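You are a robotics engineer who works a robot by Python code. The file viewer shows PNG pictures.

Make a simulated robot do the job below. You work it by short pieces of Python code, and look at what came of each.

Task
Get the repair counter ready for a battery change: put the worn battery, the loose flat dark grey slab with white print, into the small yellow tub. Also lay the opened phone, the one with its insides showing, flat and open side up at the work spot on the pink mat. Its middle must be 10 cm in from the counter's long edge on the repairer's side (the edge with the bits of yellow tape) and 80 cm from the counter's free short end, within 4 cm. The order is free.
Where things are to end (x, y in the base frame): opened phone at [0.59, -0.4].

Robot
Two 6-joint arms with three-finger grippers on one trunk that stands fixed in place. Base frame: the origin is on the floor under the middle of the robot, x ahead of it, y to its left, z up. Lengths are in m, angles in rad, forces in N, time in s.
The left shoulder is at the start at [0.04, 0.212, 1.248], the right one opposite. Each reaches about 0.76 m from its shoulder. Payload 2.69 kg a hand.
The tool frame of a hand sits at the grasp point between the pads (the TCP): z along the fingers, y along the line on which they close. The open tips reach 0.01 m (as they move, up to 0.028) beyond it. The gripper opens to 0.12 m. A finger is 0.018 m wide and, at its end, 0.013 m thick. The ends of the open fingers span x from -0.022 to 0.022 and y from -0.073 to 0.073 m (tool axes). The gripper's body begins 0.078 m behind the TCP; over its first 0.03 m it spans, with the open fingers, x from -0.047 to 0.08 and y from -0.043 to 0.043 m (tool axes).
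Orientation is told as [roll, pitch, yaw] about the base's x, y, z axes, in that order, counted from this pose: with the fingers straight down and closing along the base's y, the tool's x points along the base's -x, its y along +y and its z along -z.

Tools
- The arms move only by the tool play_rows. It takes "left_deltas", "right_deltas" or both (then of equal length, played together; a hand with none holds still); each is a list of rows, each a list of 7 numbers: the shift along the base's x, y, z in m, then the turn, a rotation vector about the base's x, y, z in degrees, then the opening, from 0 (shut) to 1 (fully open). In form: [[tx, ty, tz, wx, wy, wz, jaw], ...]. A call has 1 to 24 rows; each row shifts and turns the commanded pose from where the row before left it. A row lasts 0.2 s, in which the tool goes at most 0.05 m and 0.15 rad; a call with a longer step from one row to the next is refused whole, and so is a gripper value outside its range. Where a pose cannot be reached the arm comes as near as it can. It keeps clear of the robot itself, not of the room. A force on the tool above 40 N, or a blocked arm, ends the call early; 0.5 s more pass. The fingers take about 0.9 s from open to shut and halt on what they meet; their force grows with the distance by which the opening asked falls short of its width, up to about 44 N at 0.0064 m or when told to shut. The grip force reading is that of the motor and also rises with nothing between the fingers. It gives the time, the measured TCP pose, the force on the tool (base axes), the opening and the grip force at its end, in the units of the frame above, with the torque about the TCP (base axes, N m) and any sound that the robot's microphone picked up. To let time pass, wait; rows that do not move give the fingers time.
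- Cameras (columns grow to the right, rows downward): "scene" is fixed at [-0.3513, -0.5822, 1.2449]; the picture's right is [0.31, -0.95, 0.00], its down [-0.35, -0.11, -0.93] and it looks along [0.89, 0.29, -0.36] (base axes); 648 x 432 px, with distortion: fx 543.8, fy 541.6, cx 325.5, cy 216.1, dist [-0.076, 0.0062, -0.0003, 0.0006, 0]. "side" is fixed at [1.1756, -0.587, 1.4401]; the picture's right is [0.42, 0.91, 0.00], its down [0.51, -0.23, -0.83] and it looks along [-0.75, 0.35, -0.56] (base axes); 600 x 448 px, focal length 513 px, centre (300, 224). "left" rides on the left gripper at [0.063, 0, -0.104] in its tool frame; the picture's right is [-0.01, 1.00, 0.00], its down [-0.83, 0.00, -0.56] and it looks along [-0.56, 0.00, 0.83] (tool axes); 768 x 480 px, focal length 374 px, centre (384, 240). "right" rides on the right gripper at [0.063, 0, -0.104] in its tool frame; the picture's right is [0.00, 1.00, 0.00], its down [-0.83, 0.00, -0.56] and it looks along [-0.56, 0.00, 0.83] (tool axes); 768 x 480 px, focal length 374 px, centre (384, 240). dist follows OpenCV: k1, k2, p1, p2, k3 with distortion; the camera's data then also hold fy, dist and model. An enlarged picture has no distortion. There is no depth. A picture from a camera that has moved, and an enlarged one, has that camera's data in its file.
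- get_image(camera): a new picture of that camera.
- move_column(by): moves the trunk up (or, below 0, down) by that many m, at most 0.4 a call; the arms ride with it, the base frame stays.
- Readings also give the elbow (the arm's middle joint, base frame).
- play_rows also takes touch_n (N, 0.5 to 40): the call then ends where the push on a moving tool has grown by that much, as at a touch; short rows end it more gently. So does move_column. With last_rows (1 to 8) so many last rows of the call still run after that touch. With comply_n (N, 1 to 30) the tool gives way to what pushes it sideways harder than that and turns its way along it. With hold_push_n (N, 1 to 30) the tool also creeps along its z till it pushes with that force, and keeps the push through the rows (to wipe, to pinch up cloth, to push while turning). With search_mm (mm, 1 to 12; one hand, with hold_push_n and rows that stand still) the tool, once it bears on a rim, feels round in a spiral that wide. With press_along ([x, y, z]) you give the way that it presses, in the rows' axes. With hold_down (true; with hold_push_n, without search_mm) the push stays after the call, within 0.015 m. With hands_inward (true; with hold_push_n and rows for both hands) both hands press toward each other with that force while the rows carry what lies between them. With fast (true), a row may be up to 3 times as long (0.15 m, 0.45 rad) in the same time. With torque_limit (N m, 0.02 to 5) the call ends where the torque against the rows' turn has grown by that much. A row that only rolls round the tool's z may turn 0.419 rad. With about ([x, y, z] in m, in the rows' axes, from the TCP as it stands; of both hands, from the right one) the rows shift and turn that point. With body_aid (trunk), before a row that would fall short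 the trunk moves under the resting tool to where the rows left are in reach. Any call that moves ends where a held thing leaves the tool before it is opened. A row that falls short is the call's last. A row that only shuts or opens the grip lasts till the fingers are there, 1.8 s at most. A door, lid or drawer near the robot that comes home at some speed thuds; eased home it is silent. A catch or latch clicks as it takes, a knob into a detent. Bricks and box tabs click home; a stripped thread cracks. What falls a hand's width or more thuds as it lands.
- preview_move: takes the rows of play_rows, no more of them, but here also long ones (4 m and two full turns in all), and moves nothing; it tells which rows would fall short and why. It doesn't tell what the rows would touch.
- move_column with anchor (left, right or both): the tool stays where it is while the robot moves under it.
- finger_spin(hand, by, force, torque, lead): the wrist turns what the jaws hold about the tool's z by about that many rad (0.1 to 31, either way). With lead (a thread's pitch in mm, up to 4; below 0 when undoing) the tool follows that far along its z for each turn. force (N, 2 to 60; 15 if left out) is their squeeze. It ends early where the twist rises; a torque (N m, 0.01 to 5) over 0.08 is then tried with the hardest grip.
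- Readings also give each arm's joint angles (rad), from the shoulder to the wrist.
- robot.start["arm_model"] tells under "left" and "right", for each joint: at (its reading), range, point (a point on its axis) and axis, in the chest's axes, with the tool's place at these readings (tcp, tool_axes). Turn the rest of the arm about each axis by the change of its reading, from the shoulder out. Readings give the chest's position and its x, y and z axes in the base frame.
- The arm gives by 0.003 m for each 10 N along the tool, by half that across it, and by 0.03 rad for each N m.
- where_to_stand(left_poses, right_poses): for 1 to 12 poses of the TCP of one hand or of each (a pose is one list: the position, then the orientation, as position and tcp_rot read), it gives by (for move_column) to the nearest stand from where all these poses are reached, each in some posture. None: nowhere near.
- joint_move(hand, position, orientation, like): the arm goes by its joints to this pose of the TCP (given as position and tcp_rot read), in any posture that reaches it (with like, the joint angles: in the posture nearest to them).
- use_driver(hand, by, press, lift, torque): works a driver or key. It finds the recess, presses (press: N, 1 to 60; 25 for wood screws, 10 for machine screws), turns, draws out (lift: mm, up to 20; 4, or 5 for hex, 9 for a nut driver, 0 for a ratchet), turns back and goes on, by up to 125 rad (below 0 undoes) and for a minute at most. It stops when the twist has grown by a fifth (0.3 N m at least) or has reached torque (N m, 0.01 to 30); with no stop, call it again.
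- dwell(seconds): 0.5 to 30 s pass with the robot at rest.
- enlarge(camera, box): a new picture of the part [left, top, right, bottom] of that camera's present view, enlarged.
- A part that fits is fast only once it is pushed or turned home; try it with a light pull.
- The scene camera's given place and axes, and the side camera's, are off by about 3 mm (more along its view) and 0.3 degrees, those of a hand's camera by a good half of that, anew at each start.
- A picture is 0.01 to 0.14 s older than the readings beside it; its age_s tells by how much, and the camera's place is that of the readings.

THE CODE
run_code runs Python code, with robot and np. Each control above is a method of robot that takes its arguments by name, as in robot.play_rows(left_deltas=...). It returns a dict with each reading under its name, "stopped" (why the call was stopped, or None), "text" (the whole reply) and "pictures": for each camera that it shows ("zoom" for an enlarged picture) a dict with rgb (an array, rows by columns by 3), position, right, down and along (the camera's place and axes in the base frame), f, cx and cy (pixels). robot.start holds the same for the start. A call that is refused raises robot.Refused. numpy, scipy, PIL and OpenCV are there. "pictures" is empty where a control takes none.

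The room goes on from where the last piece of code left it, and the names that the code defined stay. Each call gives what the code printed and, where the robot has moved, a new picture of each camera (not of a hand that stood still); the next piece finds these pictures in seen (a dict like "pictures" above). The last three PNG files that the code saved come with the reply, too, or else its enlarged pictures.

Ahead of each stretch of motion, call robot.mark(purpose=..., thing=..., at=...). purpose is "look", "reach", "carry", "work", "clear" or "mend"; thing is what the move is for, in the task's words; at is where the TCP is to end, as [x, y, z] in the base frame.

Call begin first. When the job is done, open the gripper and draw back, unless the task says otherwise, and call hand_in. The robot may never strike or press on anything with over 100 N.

Request:
begin()

```text
The code runs in /workdir/runs/start0.
time: 0.0
left_position: [0.5519, 0.2119, 0.9893]
left_tcp_rot: [-0.001, 0.0, 0.001]
left_force: [-0.2, 0.0, -0.1]
left_torque: [-0.01, -0.01, 0.0]
left_grip_width: 0.1199
left_finger_force: 0.0
left_joint angles: [1.145, 0.0, 0.0, 0.785, 0.0, -1.93, -0.002]
left_elbow: [0.318, 0.2125, 1.152]
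right_position: [0.3064, -0.326, 1.135]
right_tcp_rot: [0.0, 0.0, 0.0]
right_force: [0.5, -0.2, -0.2]
right_torque: [-0.02, -0.03, 0.0]
right_grip_width: 0.1201
right_finger_force: 0.1
right_joint angles: [-0.166, 2.491, 0.0, 2.136, 2.337, -0.977, 0.401]
right_elbow: [0.1064, -0.3887, 1.4724]
trunk travel left (down, up): [-0.375, 0.122]
chest position: [-0.0006, -0.0012, 1.2476]
chest axes: [[1.0, 0.0, -0.0002], [0.0, 1.0, 0.0001], [0.0002, -0.0001, 1.0]]
at 0 s; pictures: scene, right, left, side
```

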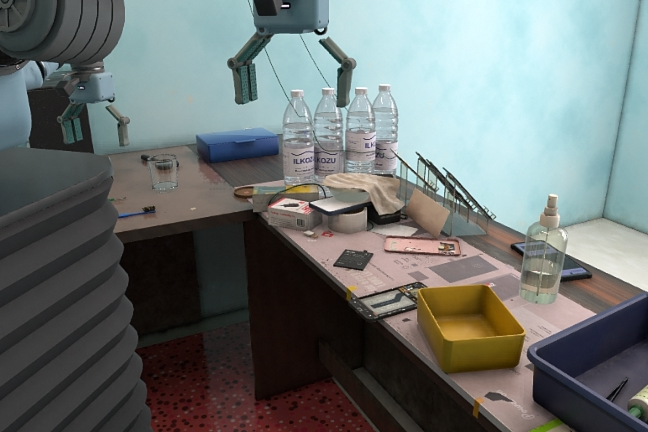

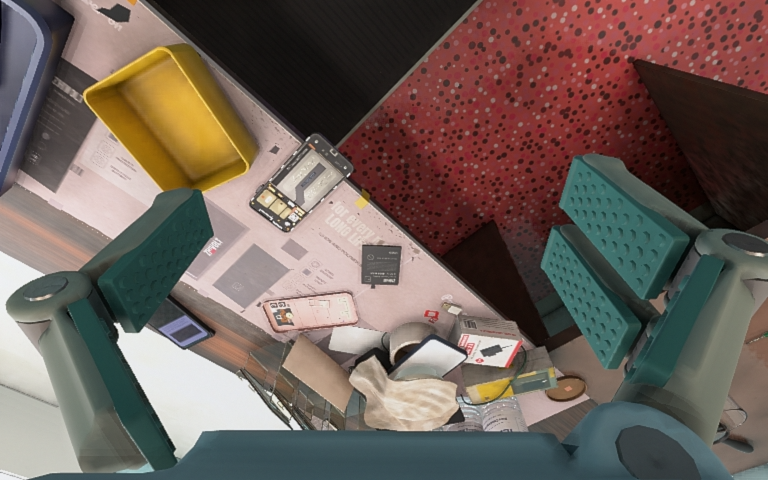

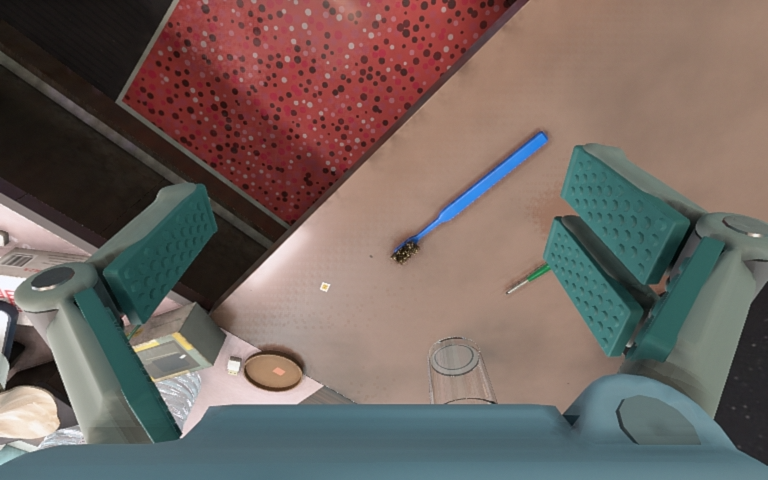

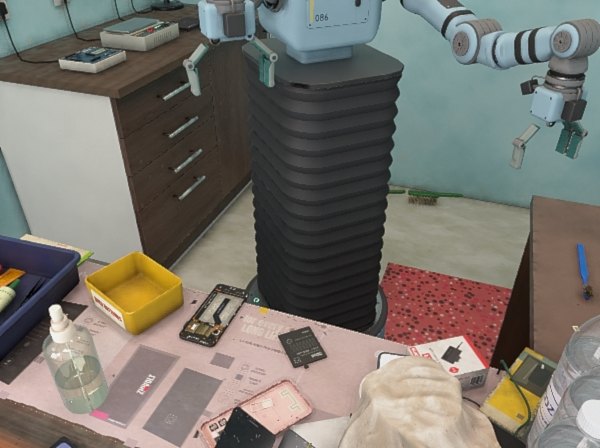

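```python
import numpy as np, cv2
from PIL import Image
print(robot.start.keys())
for k,v in robot.start['pictures'].items():
    print(k,{a:(b if a!='rgb' else b.shape) for a,b in v.items()})
print(robot.start['arm_model'])
z1=robot.enlarge(camera='right',box=[230,115,430,300])
z2=robot.enlarge(camera='side',box=[160,260,360,400])
z3=robot.enlarge(camera='scene',box=[320,230,460,340])
for z in (z1,z2,z3):
    print({a:(b if a!='rgb' else b.shape) for a,b in z['pictures']['zoom'].items()})
```

```text
dict_keys(['stopped', 'text', 'time', 'left_position', 'left_tcp_rot', 'left_force', 'left_torque', 'left_grip_width', 'left_finger_force', 'left_joint angles', 'left_elbow', 'right_position', 'right_tcp_rot', 'right_force', 'right_torque', 'right_grip_width', 'right_finger_force', 'right_joint angles', 'right_elbow', 'trunk travel left (down, up)', 'chest position', 'chest axes', 'pictures', 'arm_model'])
scene {'position': array([-0.3513, -0.5822,  1.2449]), 'right': array([ 0.3071, -0.9517,  0.    ]), 'down': array([-0.3461, -0.1117, -0.9315]), 'along': array([ 0.8865,  0.2861, -0.3637]), 'f': 543.8, 'cx': 325.5, 'cy': 216.1, 'fy': 541.6, 'dist': array([-0.076 ,  0.0062, -0.0003,  0.0006,  0.    ]), 'model': 'radial', 'age_s': 0.041, 'rgb': (432, 648, 3)}
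right {'position': array([ 0.2416, -0.3255,  1.2391]), 'right': array([-0.0034,  1.    ,  0.0016]), 'down': array([0.8316, 0.002 , 0.5554]), 'along': array([ 0.5554,  0.0032, -0.8316]), 'f': 373.9, 'cx': 384.0, 'cy': 240.0, 'age_s': 0.042, 'rgb': (480, 768, 3)}
left {'position': array([0.4883, 0.212 , 1.0954]), 'right': array([ 0.0052,  1.    , -0.    ]), 'down': array([ 0.8317, -0.0042,  0.5553]), 'along': array([ 0.5553, -0.003 , -0.8317]), 'f': 373.9, 'cx': 384.0, 'cy': 240.0, 'age_s': 0.035, 'rgb': (480, 768, 3)}
side {'position': array([ 1.1756, -0.587 ,  1.4401]), 'right': array([0.4159, 0.9094, 0.    ]), 'down': array([ 0.5074, -0.2321, -0.8299]), 'along': array([-0.7547,  0.3452, -0.558 ]), 'f': 512.6, 'cx': 300.0, 'cy': 224.0, 'age_s': 0.051, 'rgb': (448, 600, 3)}
{'left': {'at': [1.14476, -0.00017, 0.0, 0.7861, -0.00052, -1.93086, -0.00087], 'range': [[-1.15192, 2.96706], [-0.40143, 2.56563], [0.0, 0.0], [0.03491, 2.51327], [-2.86234, 2.86234], [-2.00713, 2.00713], [-3.00197, 3.00197]], 'point': [[0.0398, 0.1475, 0.0001], [0.0398, 0.2122, 0.0001], [0.1198, 0.2121, -0.0362], [0.3182, 0.2121, -0.0957], [0.3995, 0.2121, -0.0947], [0.5515, 0.2121, -0.0375], [0.5515, 0.2121, -0.0925]], 'axis': [[0.0, -1.0, 0.0001], [0.4131, 0.0001, 0.9107], [0.0, 0.0, 0.0], [-0.0002, -1.0, 0.0002], [-0.9358, 0.0001, -0.3526], [0.0, -1.0, -0.0004], [-0.0002, -0.0004, 1.0]], 'slides': [False, False, False, False, False, False, False], 'tcp': [0.5515, 0.2122, -0.2579], 'tool_axes': [[-1.0, 0.0009, -0.0002], [0.0009, 1.0, 0.0004], [0.0002, 0.0004, -1.0]]}, 'right': {'at': [-0.16511, 2.49146, 0.0, 2.13663, 2.33769, -0.97686, 0.40212], 'range': [[-1.15192, 2.96706], [-0.40143, 2.56563], [0.0, 0.0], [0.03491, 2.51327], [-2.86234, 2.86234], [-2.00713, 2.00713], [-3.00197, 3.00197]], 'point':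 [[0.0398, -0.1473, 0.0001], [0.0398, -0.212, 0.0001], [0.0512, -0.2652, 0.0692], [0.1054, -0.3894, 0.2257], [0.1814, -0.3787, 0.1989], [0.3053, -0.326, 0.108], [0.3053, -0.326, 0.053]], 'axis': [[0.0, -1.0, 0.0001], [-0.9864, 0.0, 0.1641], [0.0, 0.0, 0.0], [0.0993, 0.796, 0.5971], [0.7627, 0.3245, -0.5595], [0.3913, -0.9203, -0.0003], [0.0001, 0.0004, -1.0]], 'slides': [False, False, False, False, False, False, False], 'tcp': [0.3053, -0.326, -0.1124], 'tool_axes': [[-1.0, 0.0001, -0.0001], [0.0001, 1.0, 0.0004], [0.0001, 0.0004, -1.0]]}}
{'position': array([ 0.2416, -0.3255,  1.2391]), 'right': array([-0.0034,  1.    ,  0.0016]), 'down': array([0.8316, 0.002 , 0.5554]), 'along': array([ 0.5554,  0.0032, -0.8316]), 'f': 970.1, 'cx': 524.1, 'cy': 324.3, 'age_s': 0.042, 'rgb': (480, 768, 3)}
{'position': array([ 1.1756, -0.587 ,  1.4401]), 'right': array([0.4159, 0.9094, 0.    ]), 'down': array([ 0.5074, -0.2321, -0.8299]), 'along': array([-0.7547,  0.3452, -0.558 ]), 'f': 1537.8, 'cx': 420.0, 'cy': -94.0, 'age_s': 0.051, 'rgb': (448, 600, 3)}
{'position': array([-0.3513, -0.5822,  1.2449]), 'right': array([ 0.3071, -0.9517,  0.    ]), 'down': array([-0.3461, -0.1117, -0.9315]), 'along': array([ 0.8865,  0.2861, -0.3637]), 'f': 2126.0, 'cx': 69.6, 'cy': -54.6, 'age_s': 0.041, 'rgb': (436, 648, 3)}
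at 0 s; pictures: 002_zoom.png, 003_zoom.png, 004_zoom.png
```

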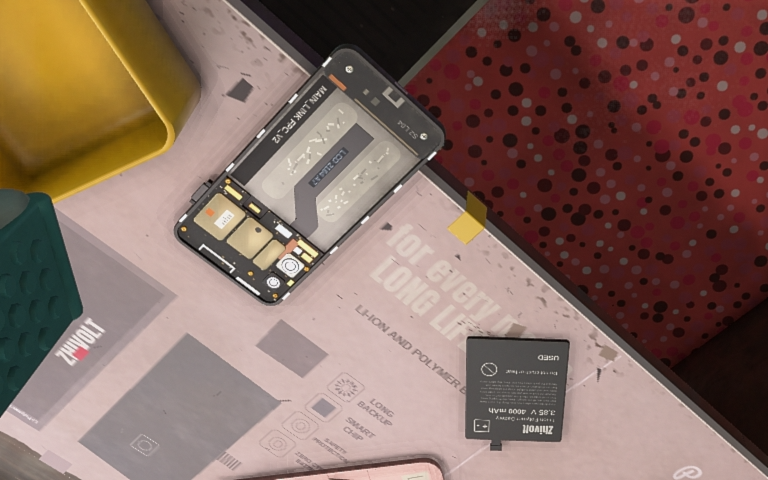

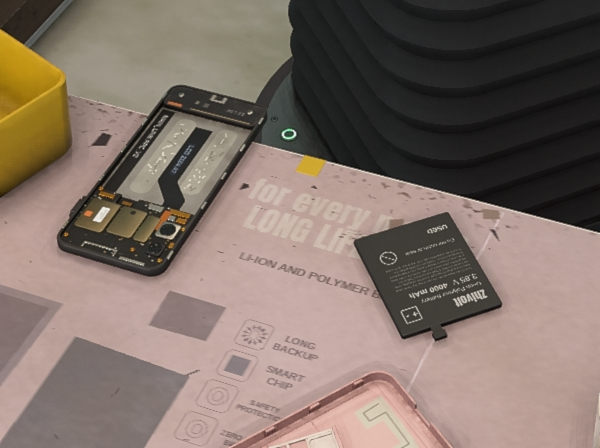

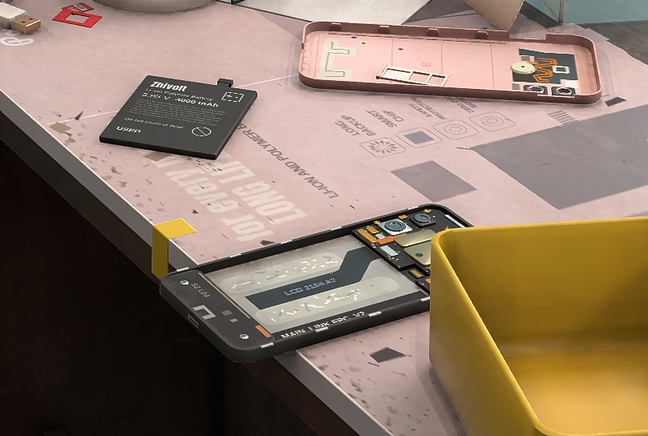

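```python
def ray(c,uv):
    u,v=uv
    if 'dist' in c and c.get('dist') is not None:
        K=np.array([[c['f'],0,c['cx']],[0,c.get('fy',c['f']),c['cy']],[0,0,1]])
        p=cv2.undistortPoints(np.array([[[u,v]]],float),K,np.array(c['dist']))[0,0]
        x,y=p
    else:
        x=(u-c['cx'])/c['f']; y=(v-c['cy'])/c.get('fy',c['f'])
    d=np.array(c['along'])+x*np.array(c['right'])+y*np.array(c['down'])
    return np.array(c['position']),d/np.linalg.norm(d)
def tri(*obs):
    A=np.zeros((3,3));b=np.zeros(3);rs=[]
    for c,uv in obs:
        o,d=ray(c,uv);M=np.eye(3)-np.outer(d,d);A+=M;b+=M@o;rs.append((o,M))
    p=np.linalg.solve(A,b)
    return p.round(4),[round(float(np.linalg.norm(M@(p-o))),4) for o,M in rs]
def onz(c,uv,z):
    o,d=ray(c,uv);return o+d*(z-o[2])/d[2]
def proj(c,p):
    q=np.array(p)-c['position'];x=q@c['right']/(q@c['along']);y=q@c['down']/(q@c['along'])
    if 'dist' in c:
        k1,k2,p1,p2,k3=c['dist'];r2=x*x+y*y;s=1+k1*r2+k2*r2*r2
        x,y=x*s+2*p1*x*y+p2*(r2+2*x*x),y*s+p1*(r2+2*y*y)+2*p2*x*y
    return np.array([c['cx']+c['f']*x,c['cy']+c.get('fy',c['f'])*y])
R1,S1,C1=[z['pictures']['zoom'] for z in (z1,z2,z3)]
P0=robot.start['pictures']
print('battery corners')
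for r,s,c in [((467,338),(354,238),(216,155)),((570,341),(447,212),(100,136)),((562,442),(502,306),(147,75)),((466,439),(402,338),(256,91))]:
    print(tri((R1,r),(S1,s),(C1,c)))
print('tape', tri((R1,(447,233)),(S1,(297,171)),(C1,(197,231))))
print('tape', tri((R1,(467,245)),(S1,(319,175)),(C1,(182,219))))
print('print rect', tri((R1,(256,345)),(S1,(149,324)),(C1,(474,190))))
print('print rect', tri((R1,(303,378)),(S1,(203,342)),(C1,(431,161))))
print('phone screw', tri((R1,(349,69)),(S1,(179,96)),(C1,(244,337))))
print('phone screw', tri((R1,(423,136)),(S1,(249,117)),(C1,(184,283))))
print('phone cam', tri((R1,(291,266)),(S1,(168,230)),(C1,(395,226))))
za=robot.enlarge(camera='right',box=[240,125,370,240])
zb=robot.enlarge(camera='side',box=[165,275,265,355])
zc=robot.enlarge(camera='scene',box=[335,268,445,335])
R2,S2,C2=[z['pictures']['zoom'] for z in (za,zb,zc)]
```

```text
battery corners
(array([ 0.5693, -0.3572,  0.7651]), [0.0011, 0.0045, 0.0041])
(array([ 0.5723, -0.2965,  0.7644]), [0.0015, 0.0035, 0.0036])
(array([ 0.6514, -0.2991,  0.7638]), [0.0013, 0.0031, 0.0031])
(array([ 0.6487, -0.3602,  0.7641]), [0.0013, 0.0032, 0.0028])
tape (array([ 0.4993, -0.3665,  0.7619]), [0.0003, 0.0042, 0.0039])
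tape (array([ 0.508 , -0.3558,  0.7615]), [0.0008, 0.0049, 0.0047])
print rect (array([ 0.5774, -0.4846,  0.7611]), [0.001, 0.0032, 0.003])
print rect (array([ 0.6023, -0.4601,  0.7608]), [0.001, 0.0025, 0.0028])
phone screw (array([ 0.4049, -0.412 ,  0.7674]), [0.001, 0.0022, 0.0029])
phone screw (array([ 0.4416, -0.3766,  0.7659]), [0.0013, 0.0025, 0.0025])
phone cam (array([ 0.5187, -0.4553,  0.7675]), [0.0011, 0.0034, 0.0037])
at 0 s; pictures: 005_zoom.png, 006_zoom.png, 007_zoom.png
```

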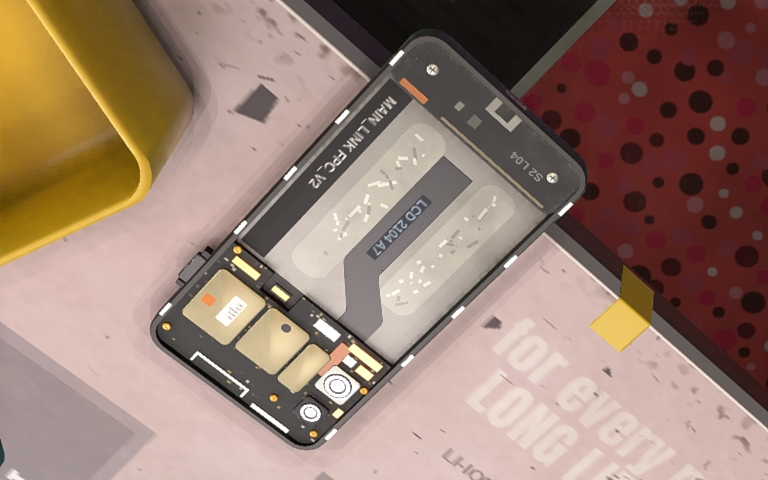

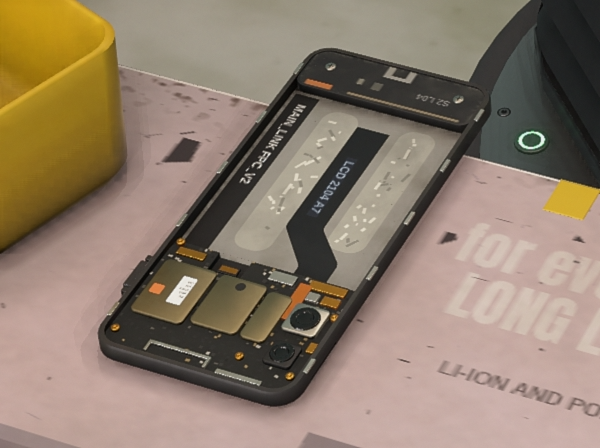

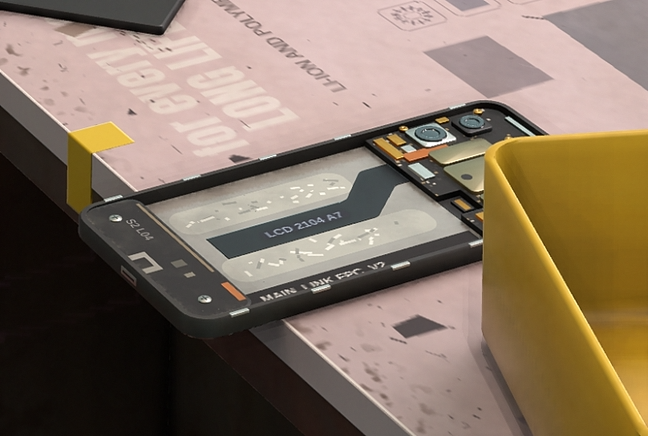

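```python
def projN(c,P):
    q=P-c['position'];w=q@c['along'];x=q@c['right']/w;y=q@c['down']/w
    if 'dist' in c:
        k1,k2,p1,p2,k3=c['dist'];r2=x*x+y*y;s=1+k1*r2+k2*r2*r2
        x,y=x*s+2*p1*x*y+p2*(r2+2*x*x),y*s+p1*(r2+2*y*y)+2*p2*x*y
    return c['cx']+c['f']*x,c['cy']+c.get('fy',c['f'])*y
def ortho(c,z,x0,x1,y0,y1,res=0.0006,grid=0.05,name=None,polys=[]):
    # picture: up = +x, left = +y
    xs=np.arange(x1,x0,-res);ys=np.arange(y1,y0,-res)
    X,Y=np.meshgrid(xs,ys,indexing='ij')
    u,v=projN(c,np.stack([X,Y,np.full_like(X,z)],-1))
    im=cv2.remap(np.ascontiguousarray(c['rgb']),u.astype('f'),v.astype('f'),cv2.INTER_CUBIC)
    for x in np.arange(np.ceil(x0/grid)*grid,x1,grid):
        r=int(round((x1-x)/res));cv2.line(im,(0,r),(im.shape[1],r),(0,255,255),1);cv2.putText(im,'%.2f'%x,(2,r-2),0,0.4,(0,0,255),1)
    for y in np.arange(np.ceil(y0/grid)*grid,y1,grid):
        r=int(round((y1-y)/res));cv2.line(im,(r,0),(r,im.shape[0]),(0,255,255),1);cv2.putText(im,'%.2f'%y,(r+2,12),0,0.4,(0,0,255),1)
    for pl in polys:
        pts=np.array([[(y1-p[1])/res,(x1-p[0])/res] for p in pl]).round().astype(np.int32)
        cv2.polylines(im,[pts],True,(255,0,0),1)
    if name: Image.fromarray(im).save(name)
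    return im
zr=robot.enlarge(camera='right',box=[60,20,480,360])['pictures']['zoom']
zs=robot.enlarge(camera='side',box=[60,220,400,448])['pictures']['zoom']
ortho(zr,0.761,0.25,0.82,-0.75,-0.15,name='o1.png')
ortho(zs,0.761,0.25,0.82,-0.75,-0.15,name='o2.png')
Image.fromarray(zr['rgb']).save('o3.png')
```

```text
at 0 s; pictures: o1.png, o2.png, o3.png
```

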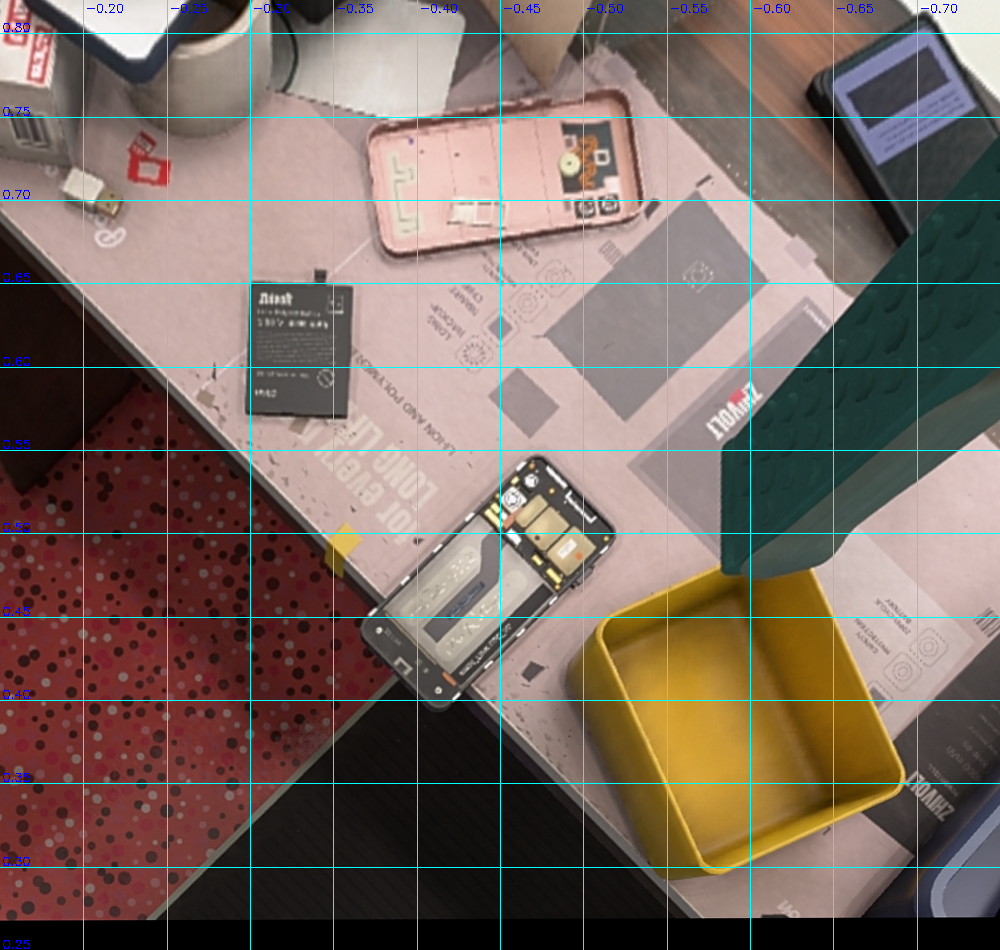

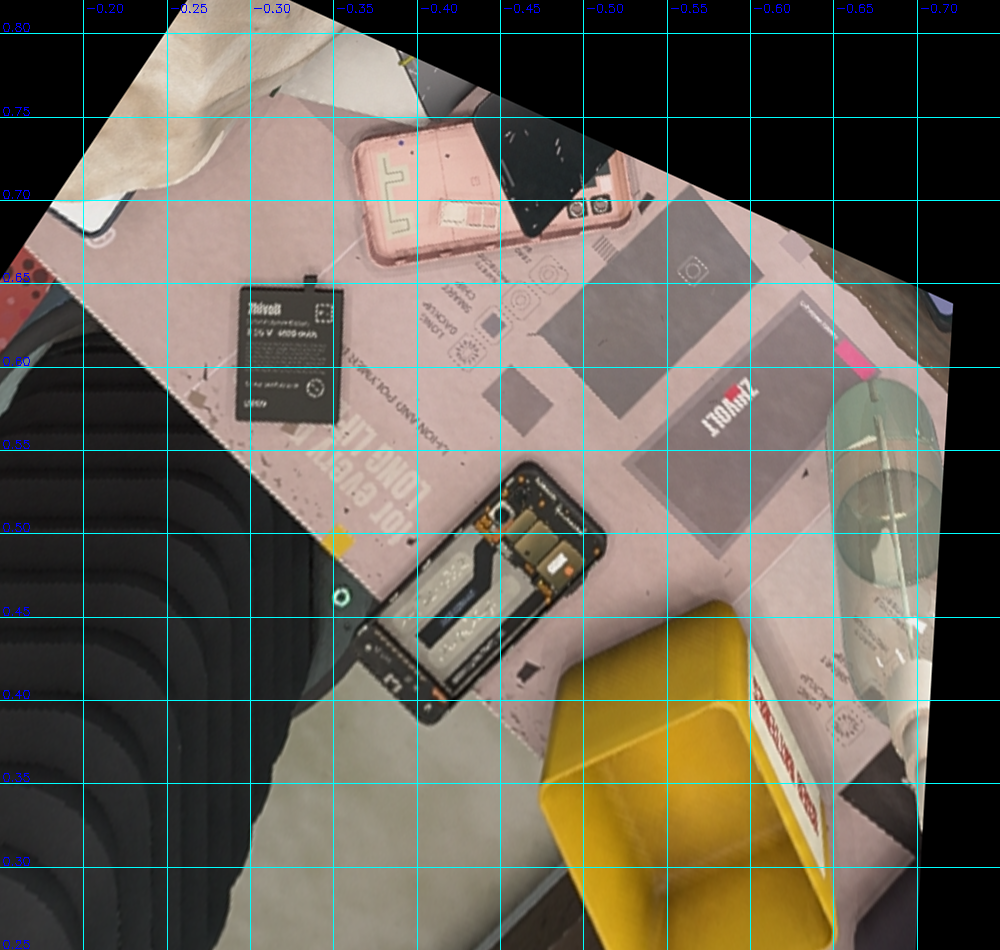

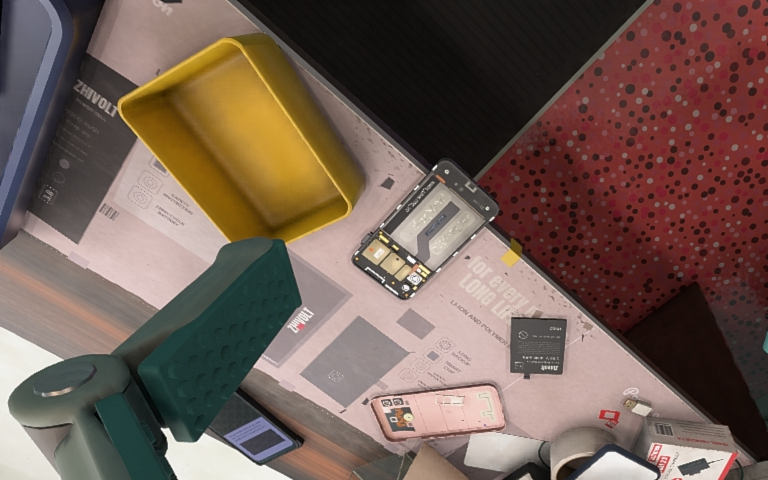

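```python
T1=robot.enlarge(camera='right',box=[70,30,270,205])['pictures']['zoom']
T2=robot.enlarge(camera='side',box=[70,240,200,345])['pictures']['zoom']
T3=robot.enlarge(camera='scene',box=[400,275,545,380])['pictures']['zoom']
```

```text
at 0 s; pictures: 010_zoom.png, 011_zoom.png, 012_zoom.png
```

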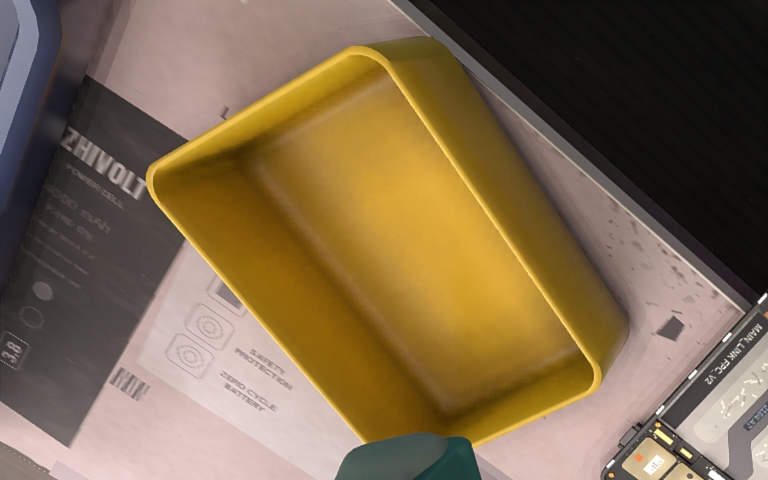

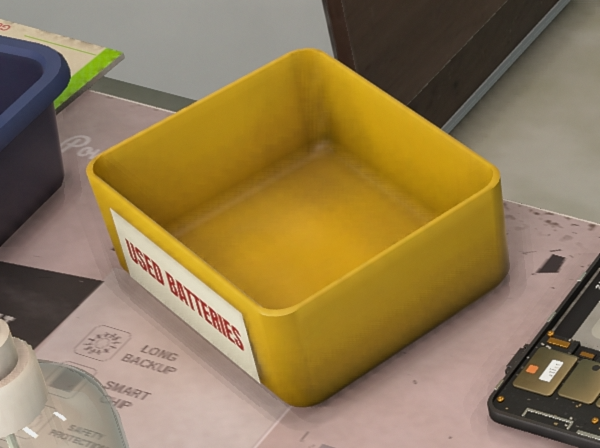

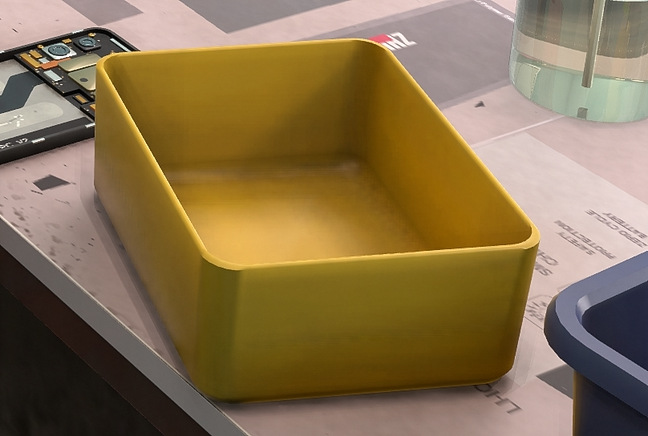

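```python
G1=robot.enlarge(camera='scene',box=[205,0,385,120])['pictures']['zoom']
G2=robot.enlarge(camera='side',box=[160,0,310,112])['pictures']['zoom']
G3=robot.enlarge(camera='side',box=[480,70,600,180])['pictures']['zoom']
```

```text
at 0 s; pictures: 013_zoom.png, 014_zoom.png, 015_zoom.png
```

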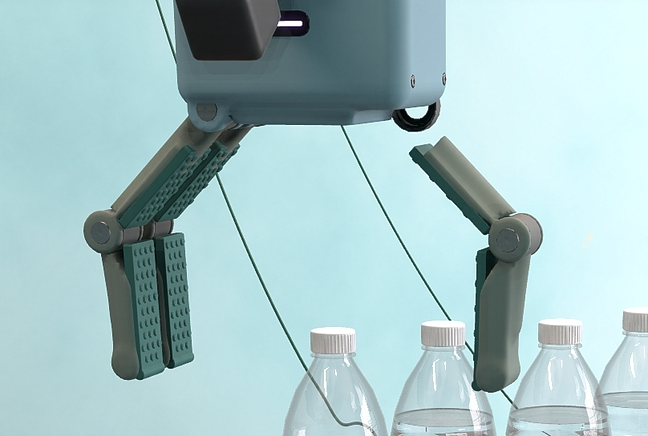

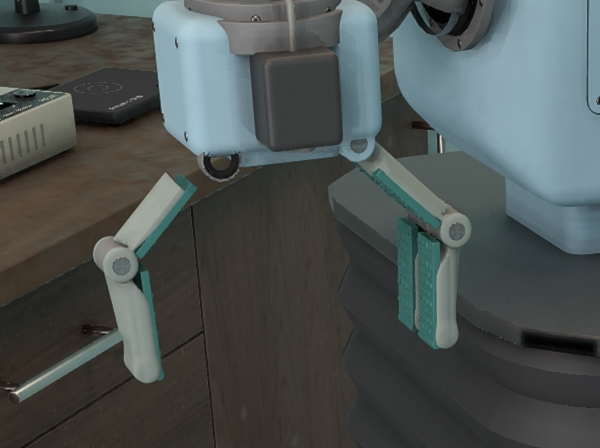

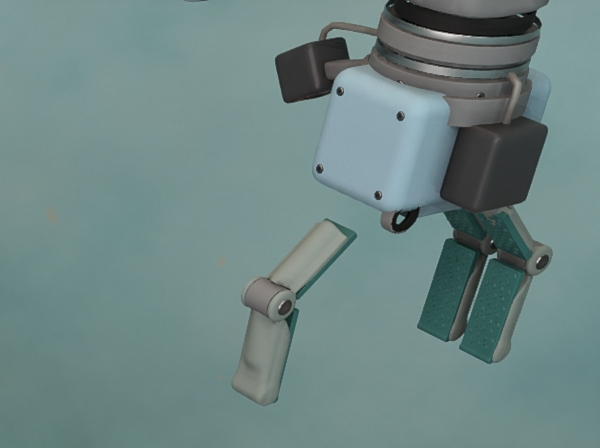

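```python
def onx(c,uv,x):
    o,d=ray(c,uv);return o+d*(x-o[0])/d[0]
tcp=np.array(robot.start['right_position'])
for n,uv,dx in [('base2',(206,111),-0.024),('kn2',(101,233),-0.024),('tip2 pad',(141,379),-0.022),('tip2 pad top',(130,246),-0.022),('base1',(416,110),-0.011),('kn1',(510,239),-0.011),('tip1',(484,391),-0.009)]:
    print(n,(onx(G1,uv,tcp[0]+dx)-tcp).round(4))
print('tub')
for r,s,c in [((370,49),(303,49),(220,266)),((597,387),(498,174),(102,58)),((149,176),(90,169),(537,242))]:
    print(tri((T1,r),(T2,s),(T3,c)))
print(tri((T2,(278,313)),(T3,(372,40))))
ortho(T1,0.823,0.26,0.50,-0.70,-0.45,res=0.0004,grid=0.02,name='o1.png')
ortho(R1,0.767,0.37,0.68,-0.54,-0.27,res=0.0003,grid=0.02,name='o2.png')
```

```text
base2 [-0.024   0.0299  0.0838]
kn2 [-0.024   0.0725  0.0424]
tip2 pad [-0.022   0.0609 -0.0088]
tip2 pad top [-0.022   0.0624  0.038 ]
base1 [-0.011  -0.0412  0.0845]
kn1 [-0.011  -0.0746  0.0436]
tip1 [-0.009  -0.0653 -0.0085]
tub
(array([ 0.2907, -0.5463,  0.8202]), [0.0018, 0.0018, 0.0034])
(array([ 0.4211, -0.4868,  0.8221]), [0.0005, 0.0035, 0.0034])
(array([ 0.3369, -0.6473,  0.8192]), [0.0022, 0.0029, 0.0045])
(array([ 0.4678, -0.5878,  0.8217]), [0.0033, 0.0033])
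at 0 s; pictures: o1.png, o2.png
```

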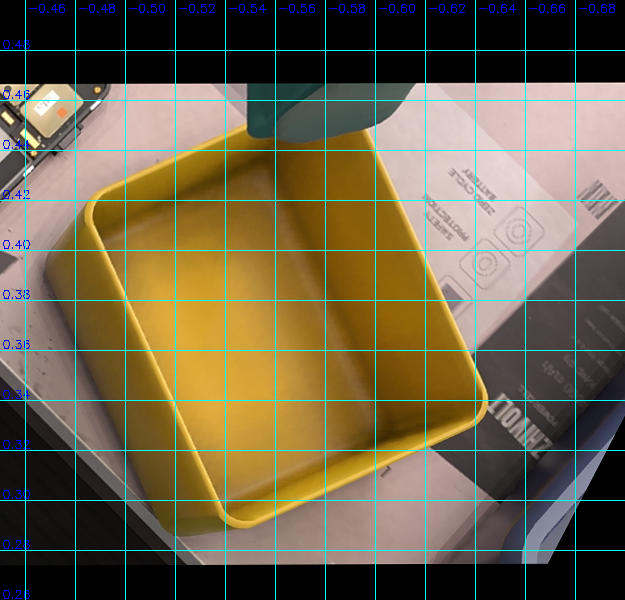

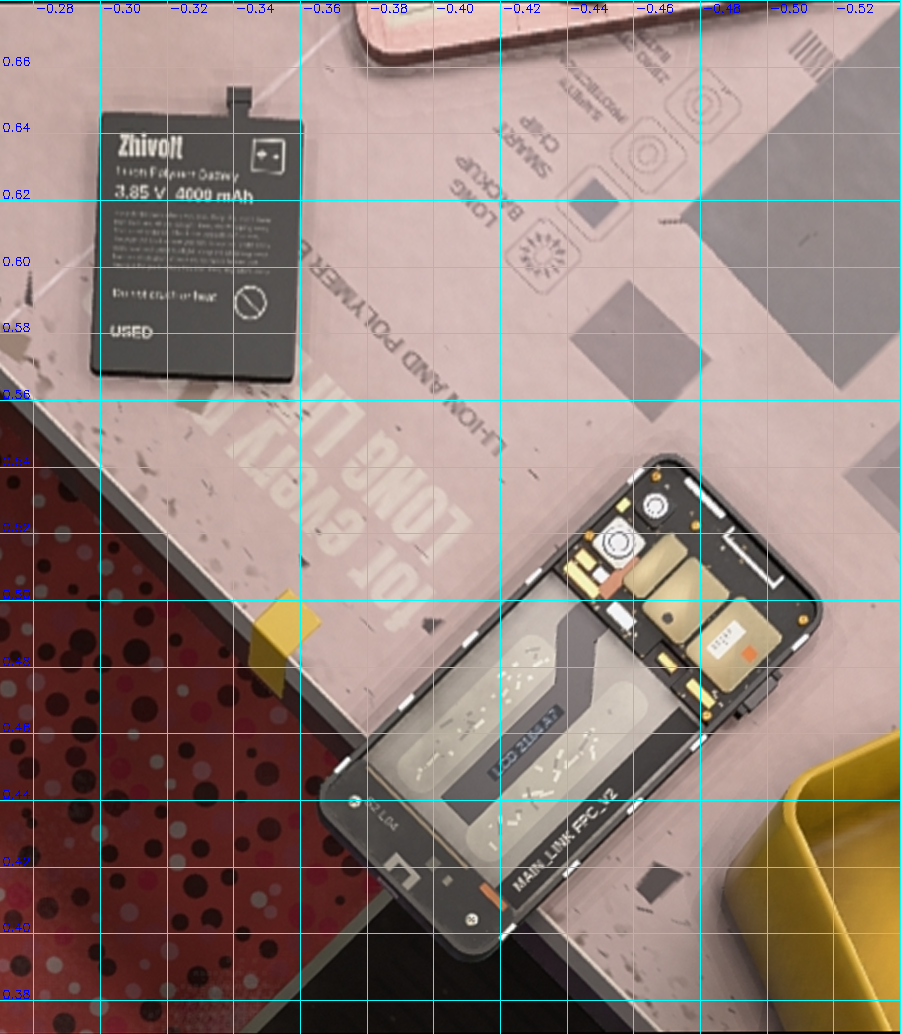

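```python
from scipy.spatial.transform import Rotation as Rot
R0=np.diag([-1.,1,-1])
def Rm(rpy): return Rot.from_euler('xyz',rpy).as_matrix()@R0
def tipz(w):
    lat=0.041-(0.12-w)/2; L=0.0575
    return 0.01+np.sqrt(L*L-lat*lat)-np.sqrt(L*L-0.041**2)
def pose_tip(tip,rpy_deg,w):
    rpy=np.radians(rpy_deg);R=Rm(rpy)
    return list(np.array(tip)-R[:,2]*tipz(w))+list(rpy)
print([round(tipz(w),4) for w in (0.12,0.086,0.076,0.072,0.061,0.04,0)])
for x in (0.585,0.595,0.609):
    for th in (0,4,6,8,10,12,15):
        p=pose_tip([x,-0.329,0.764],[0,-th,-2],0.061)
        w=np.array(p[:3])-Rm(p[3:])[:,2]*0.2204
        r=robot.where_to_stand(right_poses=[p])
        print(x,th,round(np.hypot(w[0]-0.039,w[1]+0.213),4),r['text'][:150].replace('\n',' | '))
B=robot.enlarge(camera='scene',box=[325,240,385,280])['pictures']['zoom']
```

```text
[np.float64(0.01), np.float64(0.0219), np.float64(0.024), np.float64(0.0246), np.float64(0.026), np.float64(0.0272), np.float64(0.024)]
0.585 0 0.5582 by: None
0.585 4 0.5413 by: None
0.585 6 0.5328 by: None
0.585 8 0.5244 by: None
0.585 10 0.5161 by: None
0.585 12 0.5078 by: None
0.585 15 0.4955 by: -0.2
0.595 0 0.568 by: None
0.595 4 0.551 by: None
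0.595 6 0.5426 by: None
0.595 8 0.5342 by: None
0.595 10 0.5259 by: None
0.595 12 0.5176 by: None
0.595 15 0.5052 by: -0.2
0.609 0 0.5817 by: None
0.609 4 0.5647 by: None
0.609 6 0.5563 by: None
0.609 8 0.5479 by: None
0.609 10 0.5395 by: None
0.609 12 0.5312 by: None
0.609 15 0.5189 by: None
at 0 s; pictures: scene, side, 037_zoom.png
```

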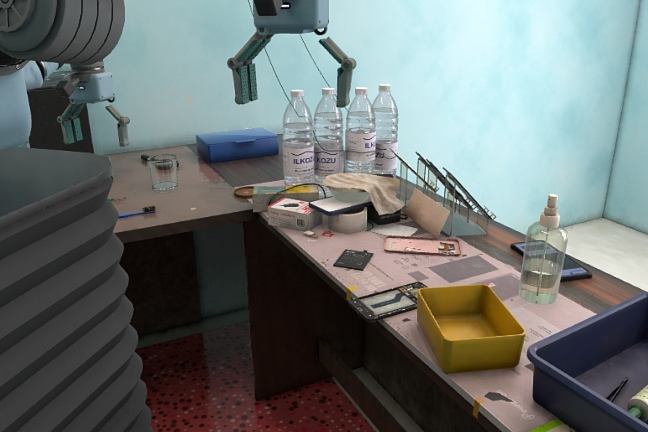

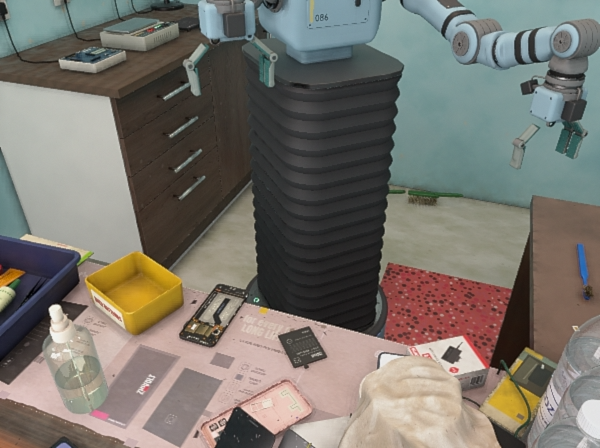

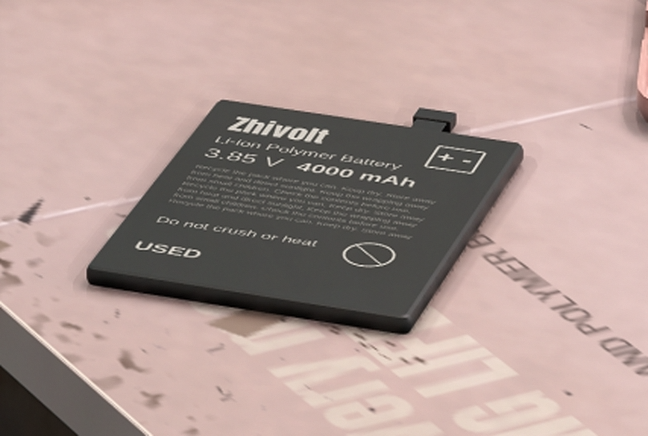

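```python
def cur(hand='right',r=None):
    r=r or last
    return np.array(r[hand+'_position']),Rm(r[hand+'_tcp_rot'])
last=robot.start
def delta(p0,Ra,p1,Rb,jaw):
    return list(np.array(p1)-p0)+list(np.degrees(Rot.from_matrix(Rb@Ra.T).as_rotvec()))+[jaw]
p0,Ra=cur()
for x,th in [(0.585,6),(0.585,8),(0.585,10),(0.585,12),(0.585,14),(0.585,16)]:
    p=pose_tip([x,-0.329,0.764+0.2],[0,-th,-2],0.061)
    r=robot.preview_move(right_deltas=[delta(p0,Ra,p[:3],Rm(p[3:]),0.6)])
    print(x,th,r['text'])
for d in ([0,0,0.04],[0,0,0.08],[-0.05,0,0.08],[-0.1,0,0.1],[-0.2,0,0.0]):
    r=robot.preview_move(left_deltas=[d+[0,0,0,1]])
    print(d,r['text'])
```

```text
0.585 6 right hand would fall short: row 1 (row 1: joint 2 at its end (1 is at the shoulder); short by 0.273 m and 0.087 rad; another posture of the arm reaches the last pose; with body_aid the robot looks for a place from which the rows are in reach)
0.585 8 right hand would fall short: row 1 (row 1: joint 2 at its end (1 is at the shoulder); short by 0.267 m and 0.122 rad; another posture of the arm reaches the last pose; with body_aid the robot looks for a place from which the rows are in reach)
0.585 10 right hand would fall short: row 1 (row 1: joint 2 at its end (1 is at the shoulder); short by 0.267 m and 0.14 rad; another posture of the arm reaches the last pose; with body_aid the robot looks for a place from which the rows are in reach)
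0.585 12 right hand would fall short: row 1 (row 1: joint 2 at its end (1 is at the shoulder); short by 0.266 m and 0.192 rad; another posture of the arm reaches the last pose; with body_aid the robot looks for a place from which the rows are in reach)
0.585 14 right hand would fall short: row 1 (row 1: joint 2 at its end (1 is at the shoulder); short by 0.262 m and 0.209 rad; another posture of the arm reaches the last pose; with body_aid the robot looks for a place from which the rows are in reach)
0.585 16 right hand would fall short: row 1 (row 1: joint 2 at its end (1 is at the shoulder); short by 0.26 m and 0.244 rad; another posture of the arm reaches the last pose; with body_aid the robot looks for a place from which the rows are in reach)
[0, 0, 0.04] every row is in reach
[0, 0, 0.08] left hand would fall short: row 1 (row 1: joint 5 at its end (1 is at the shoulder); short by 0.04 m and 0.0 rad; the last pose is in reach with the trunk moved by 0.05 m; with body_aid the robot looks for a place from which the rows are in reach)
[-0.05, 0, 0.08] left hand would fall short: row 1 (row 1: joint 5 at its end (1 is at the shoulder); short by 0.08 m and 0.0 rad; no clear posture reaches the last pose from here; with body_aid the robot looks for a place from which the rows are in reach)
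[-0.1, 0, 0.1] left hand would fall short: row 1 (row 1: joint 5 at its end (1 is at the shoulder); short by 0.129 m and 0.0 rad; no clear posture reaches the last pose from here; with body_aid the robot looks for a place from which the rows are in reach)
[-0.2, 0, 0.0] left hand would fall short: row 1 (row 1: joint 5 at its end (1 is at the shoulder); short by 0.188 m and 0.0 rad; no clear posture reaches the last pose from here; it does with the tool turned by [-0.367, -0.367, 0.0] rad about the base axes; with body_aid the robot looks for a place from which the rows are in reach)
at 0 s; pictures: scene, side
```

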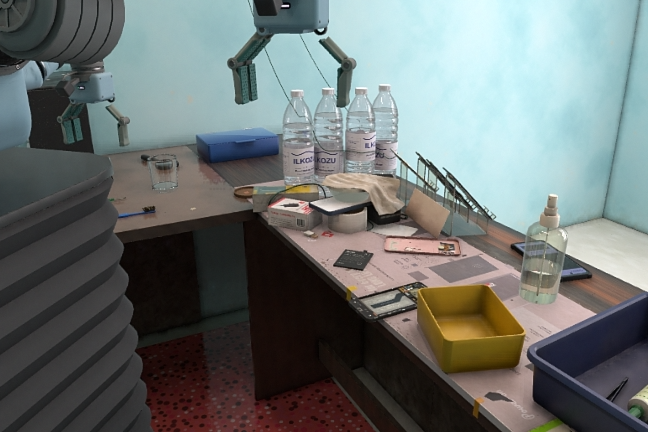

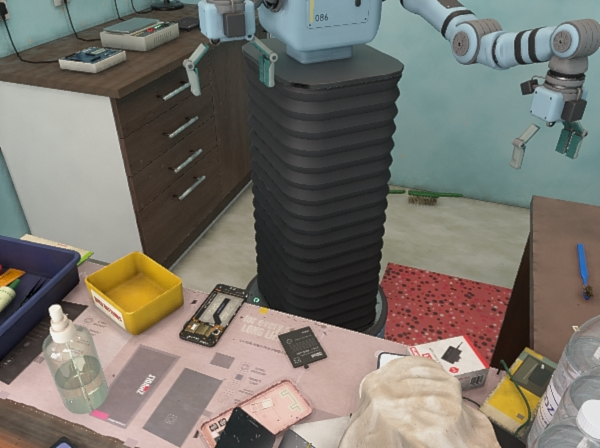

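```python
from scipy.optimize import least_squares
AM=robot.start['arm_model']
def fk(q,hand='right',chest=(-0.0006,-0.0012,1.2476),pts=False):
    m=AM[hand];R=np.eye(3);t=np.zeros(3);P=[]
    for i in range(7):
        p=np.array(m['point'][i]);a=np.array(m['axis'][i])
        P.append(R@p+t+chest)
        if np.linalg.norm(a)<0.5: continue
        Ri=Rot.from_rotvec(a/np.linalg.norm(a)*(q[i]-m['at'][i])).as_matrix()
        t=R@(p-Ri@p)+t;R=R@Ri
    pos=R@np.array(m['tcp'])+t+chest;Rt=R@np.array(m['tool_axes']).T
    return (pos,Rt,np.array(P)) if pts else (pos,Rt)
idx=[0,1,3,4,5,6]
def ik(p,R,q0,hand='right',chest=(-0.0006,-0.0012,1.2476)):
    rg=np.array(AM[hand]['range'])[idx]
    def f(x):
        q=np.zeros(7);q[idx]=x;pp,RR=fk(q,hand,chest)
        return np.r_[pp-p,0.2*Rot.from_matrix(RR@R.T).as_rotvec()]
    x0=np.clip(np.array(q0)[idx],rg[:,0]+1e-4,rg[:,1]-1e-4)
    s=least_squares(f,x0,bounds=(rg[:,0],rg[:,1]),xtol=1e-9,max_nfev=80)
    q=np.zeros(7);q[idx]=s.x
    return q,np.linalg.norm(s.fun)
def allik(p,R,hand='right',chest=(-0.0006,-0.0012,1.2476),n=25):
    rg=np.array(AM[hand]['range']);rs=np.random.RandomState(0);out=[]
    for _ in range(n):
        q,e=ik(p,R,rs.uniform(rg[:,0],rg[:,1]),hand,chest)
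        if e<5e-4 and not any(np.abs(q-o).max()<0.05 for o in out): out.append(q)
    return out
np.set_printoptions(precision=3,suppress=True,linewidth=160)
ch=(-0.0006,-0.0012,1.2476-0.2)
tests={'start':(list(robot.start['right_position'])+[0,0,0],(-0.0006,-0.0012,1.2476)),
'batt':(pose_tip([0.585,-0.329,0.764],[0,-8,-2],0.061),ch),
'tub':(pose_tip([0.379,-0.567,0.768],[0,-8,-66],0.061),ch),
'tubup':(pose_tip([0.379,-0.567,0.86],[0,-8,-66],0.061),ch),
'phone':(pose_tip([0.450,-0.423,0.764],[0,-8,-46],0.073),ch),
'place':(pose_tip([0.564,-0.384,0.764],[0,-8,-46],0.073),ch)}
for k,(p,c) in tests.items():
    print(k)
    for q in allik(np.array(p[:3]),Rm(p[3:]),chest=c):
        print('   ',q,'elbow',fk(q,chest=c,pts=True)[2][3])
```

```text
start
    [-0.173  2.503  0.     2.132 -0.793  0.968 -2.746] elbow [ 0.107 -0.388  1.475]
    [-0.174  2.504  0.     2.132  2.349 -0.968  0.395] elbow [ 0.107 -0.388  1.475]
batt
    [ 1.225  0.227  0.     0.582  0.101 -1.677 -0.156] elbow [ 0.317 -0.279  0.977]
tub
    [-0.816  2.154  0.     1.288 -0.931  0.848 -2.195] elbow [ 0.176 -0.458  1.138]
    [ 0.597  0.987  0.     1.288  0.744 -1.907  0.85 ] elbow [ 0.153 -0.458  0.93 ]
    [ 0.597  0.987  0.     1.288 -2.397  1.906 -2.291] elbow [ 0.153 -0.458  0.93 ]
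    [-0.816  2.154  0.     1.288  2.21  -0.848  0.947] elbow [ 0.176 -0.458  1.138]
tubup
    [-0.553  2.167  0.     1.272 -0.976  1.116 -2.205] elbow [ 0.149 -0.456  1.173]
    [-0.553  2.167  0.     1.272  2.165 -1.116  0.936] elbow [ 0.149 -0.456  1.173]
phone
    [-0.933  2.566  0.     1.485 -0.68   0.611 -2.284] elbow [ 0.253 -0.373  1.172]
place
    [ 1.198  0.295  0.     0.621  0.036 -1.713  0.541] elbow [ 0.31  -0.298  0.971]
at 0 s; pictures: none, as the robot has not moved
```

```python
qd=[1.2,0.3,0,0.8,0.1,-1.7,0]
keys={'batt':([0.585,-0.329,0.764],[0,-8,-2],0.061),
'battup':([0.575,-0.34,0.80],[0,-8,-10],0.061),
'mid':([0.47,-0.46,0.85],[0,-8,-45],0.061),
'tubup':([0.379,-0.567,0.85],[0,-8,-66],0.061),
'tub':([0.379,-0.567,0.768],[0,-8,-66],0.061),
'phoneup':([0.450,-0.423,0.85],[0,-8,-46],0.073),
'phone':([0.450,-0.423,0.764],[0,-8,-46],0.073),
'place':([0.564,-0.384,0.764],[0,-8,-46],0.073)}
for d in (0.08,0.12,0.15,0.18):
    print('d',d)
    c=(-0.0006,-0.0012,1.2476-d)
    for k,a in keys.items():
        p=pose_tip(*a);q,e=ik(np.array(p[:3]),Rm(p[3:]),qd,chest=c)
        print('  %8s'%k,q,round(e,4),fk(q,chest=c,pts=True)[2][3])
L1=robot.enlarge(camera='left',box=[300,110,580,300])['pictures']['zoom']
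L2=robot.enlarge(camera='scene',box=[100,140,260,245])['pictures']['zoom']
L3=robot.enlarge(camera='side',box=[480,220,600,330])['pictures']['zoom']
```

```text
d 0.08
      batt [ 1.166  0.211  0.     0.21   0.109 -1.214 -0.181] 0.0093 [ 0.314 -0.275  1.08 ]
    battup [ 1.12   0.234  0.     0.452  0.106 -1.444 -0.036] 0.0 [ 0.308 -0.281  1.069]
       mid [ 0.765  0.586  0.     1.216  0.381 -1.909  0.539] 0.0 [ 0.228 -0.375  1.011]
     tubup [ 0.52   0.959  0.     1.254  0.736 -1.803  0.849] 0.0 [ 0.147 -0.453  1.036]
       tub [ 0.445  0.854  0.     1.092  0.654 -1.583  0.789] 0.0 [ 0.147 -0.434  1.006]
   phoneup [ 0.648  0.565  0.     1.454  0.424 -2.007  0.682] 0.002 [ 0.211 -0.37   0.987]
     phone [ 0.537  0.503  0.     1.298  0.36  -1.754  0.646] 0.0 [ 0.194 -0.354  0.961]
     place [ 1.156  0.272  0.     0.21   0.036 -1.233  0.55 ] 0.0082 [ 0.309 -0.292  1.079]
d 0.12
      batt [ 1.243  0.215  0.     0.21   0.094 -1.316 -0.181] 0.002 [ 0.319 -0.276  1.062]
    battup [ 1.113  0.243  0.     0.632  0.112 -1.617 -0.024] 0.0 [ 0.307 -0.284  1.027]
       mid [ 0.84   0.601  0.     1.247  0.381 -2.007  0.533] 0.002 [ 0.238 -0.379  0.987]
     tubup [ 0.602  0.988  0.     1.289  0.744 -1.912  0.85 ] 0.0 [ 0.153 -0.458  1.011]
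       tub [ 0.467  0.911  0.     1.188  0.702 -1.692  0.827] 0.0 [ 0.145 -0.445  0.98 ]
   phoneup [ 0.66   0.643  0.     1.523  0.552 -2.007  0.726] 0.0222 [ 0.205 -0.389  0.959]
     phone [ 0.58   0.533  0.     1.386  0.39  -1.881  0.667] 0.0 [ 0.201 -0.362  0.932]
     place [ 1.235  0.278  0.     0.21   0.019 -1.335  0.542] 0.0008 [ 0.314 -0.293  1.061]
d 0.15
      batt [ 1.202  0.221  0.     0.425  0.103 -1.497 -0.167] 0.0 [ 0.316 -0.277  1.02 ]
    battup [ 1.141  0.247  0.     0.698  0.109 -1.711 -0.021] 0.0 [ 0.309 -0.285  1.005]
       mid [ 0.9    0.62   0.     1.218  0.398 -2.007  0.512] 0.0175 [ 0.243 -0.383  0.971]
     tubup [ 0.684  0.996  0.     1.298  0.727 -1.998  0.834] 0.0 [ 0.161 -0.459  0.992]
       tub [ 0.502  0.947  0.     1.239  0.729 -1.772  0.845] 0.0 [ 0.146 -0.451  0.961]
   phoneup [ 0.661  0.717  0.     1.591  0.671 -2.007  0.78 ] 0.0353 [ 0.197 -0.406  0.94 ]
     phone [ 0.625  0.552  0.     1.434  0.408 -1.971  0.677] 0.0 [ 0.208 -0.367  0.912]
     place [ 1.165  0.286  0.     0.481  0.039 -1.542  0.547] 0.0 [ 0.309 -0.296  1.012]
d 0.18
      batt [ 1.205  0.225  0.     0.542  0.104 -1.617 -0.159] 0.0 [ 0.316 -0.279  0.991]
    battup [ 1.185  0.249  0.     0.732  0.102 -1.787 -0.022] 0.0 [ 0.313 -0.286  0.987]
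       mid [ 1.063  0.588  0.     1.033  0.296 -2.007  0.423] 0.0319 [ 0.266 -0.376  0.973]
     tubup [ 0.691  1.056  0.     1.351  0.808 -2.007  0.867] 0.0108 [ 0.153 -0.468  0.974]
       tub [ 0.553  0.975  0.     1.273  0.743 -1.852  0.852] 0.0 [ 0.149 -0.456  0.942]
   phoneup [ 1.2    0.489  0.     0.788  0.154 -2.007  0.412] 0.0646 [ 0.29  -0.351  1.   ]
     phone [ 0.655  0.589  0.     1.474  0.463 -2.007  0.694] 0.0094 [ 0.21  -0.376  0.891]
     place [ 1.176  0.292  0.     0.583  0.04  -1.654  0.545] 0.0 [ 0.309 -0.298  0.985]
at 0 s; pictures: 051_zoom.png, 052_zoom.png, 053_zoom.png
```

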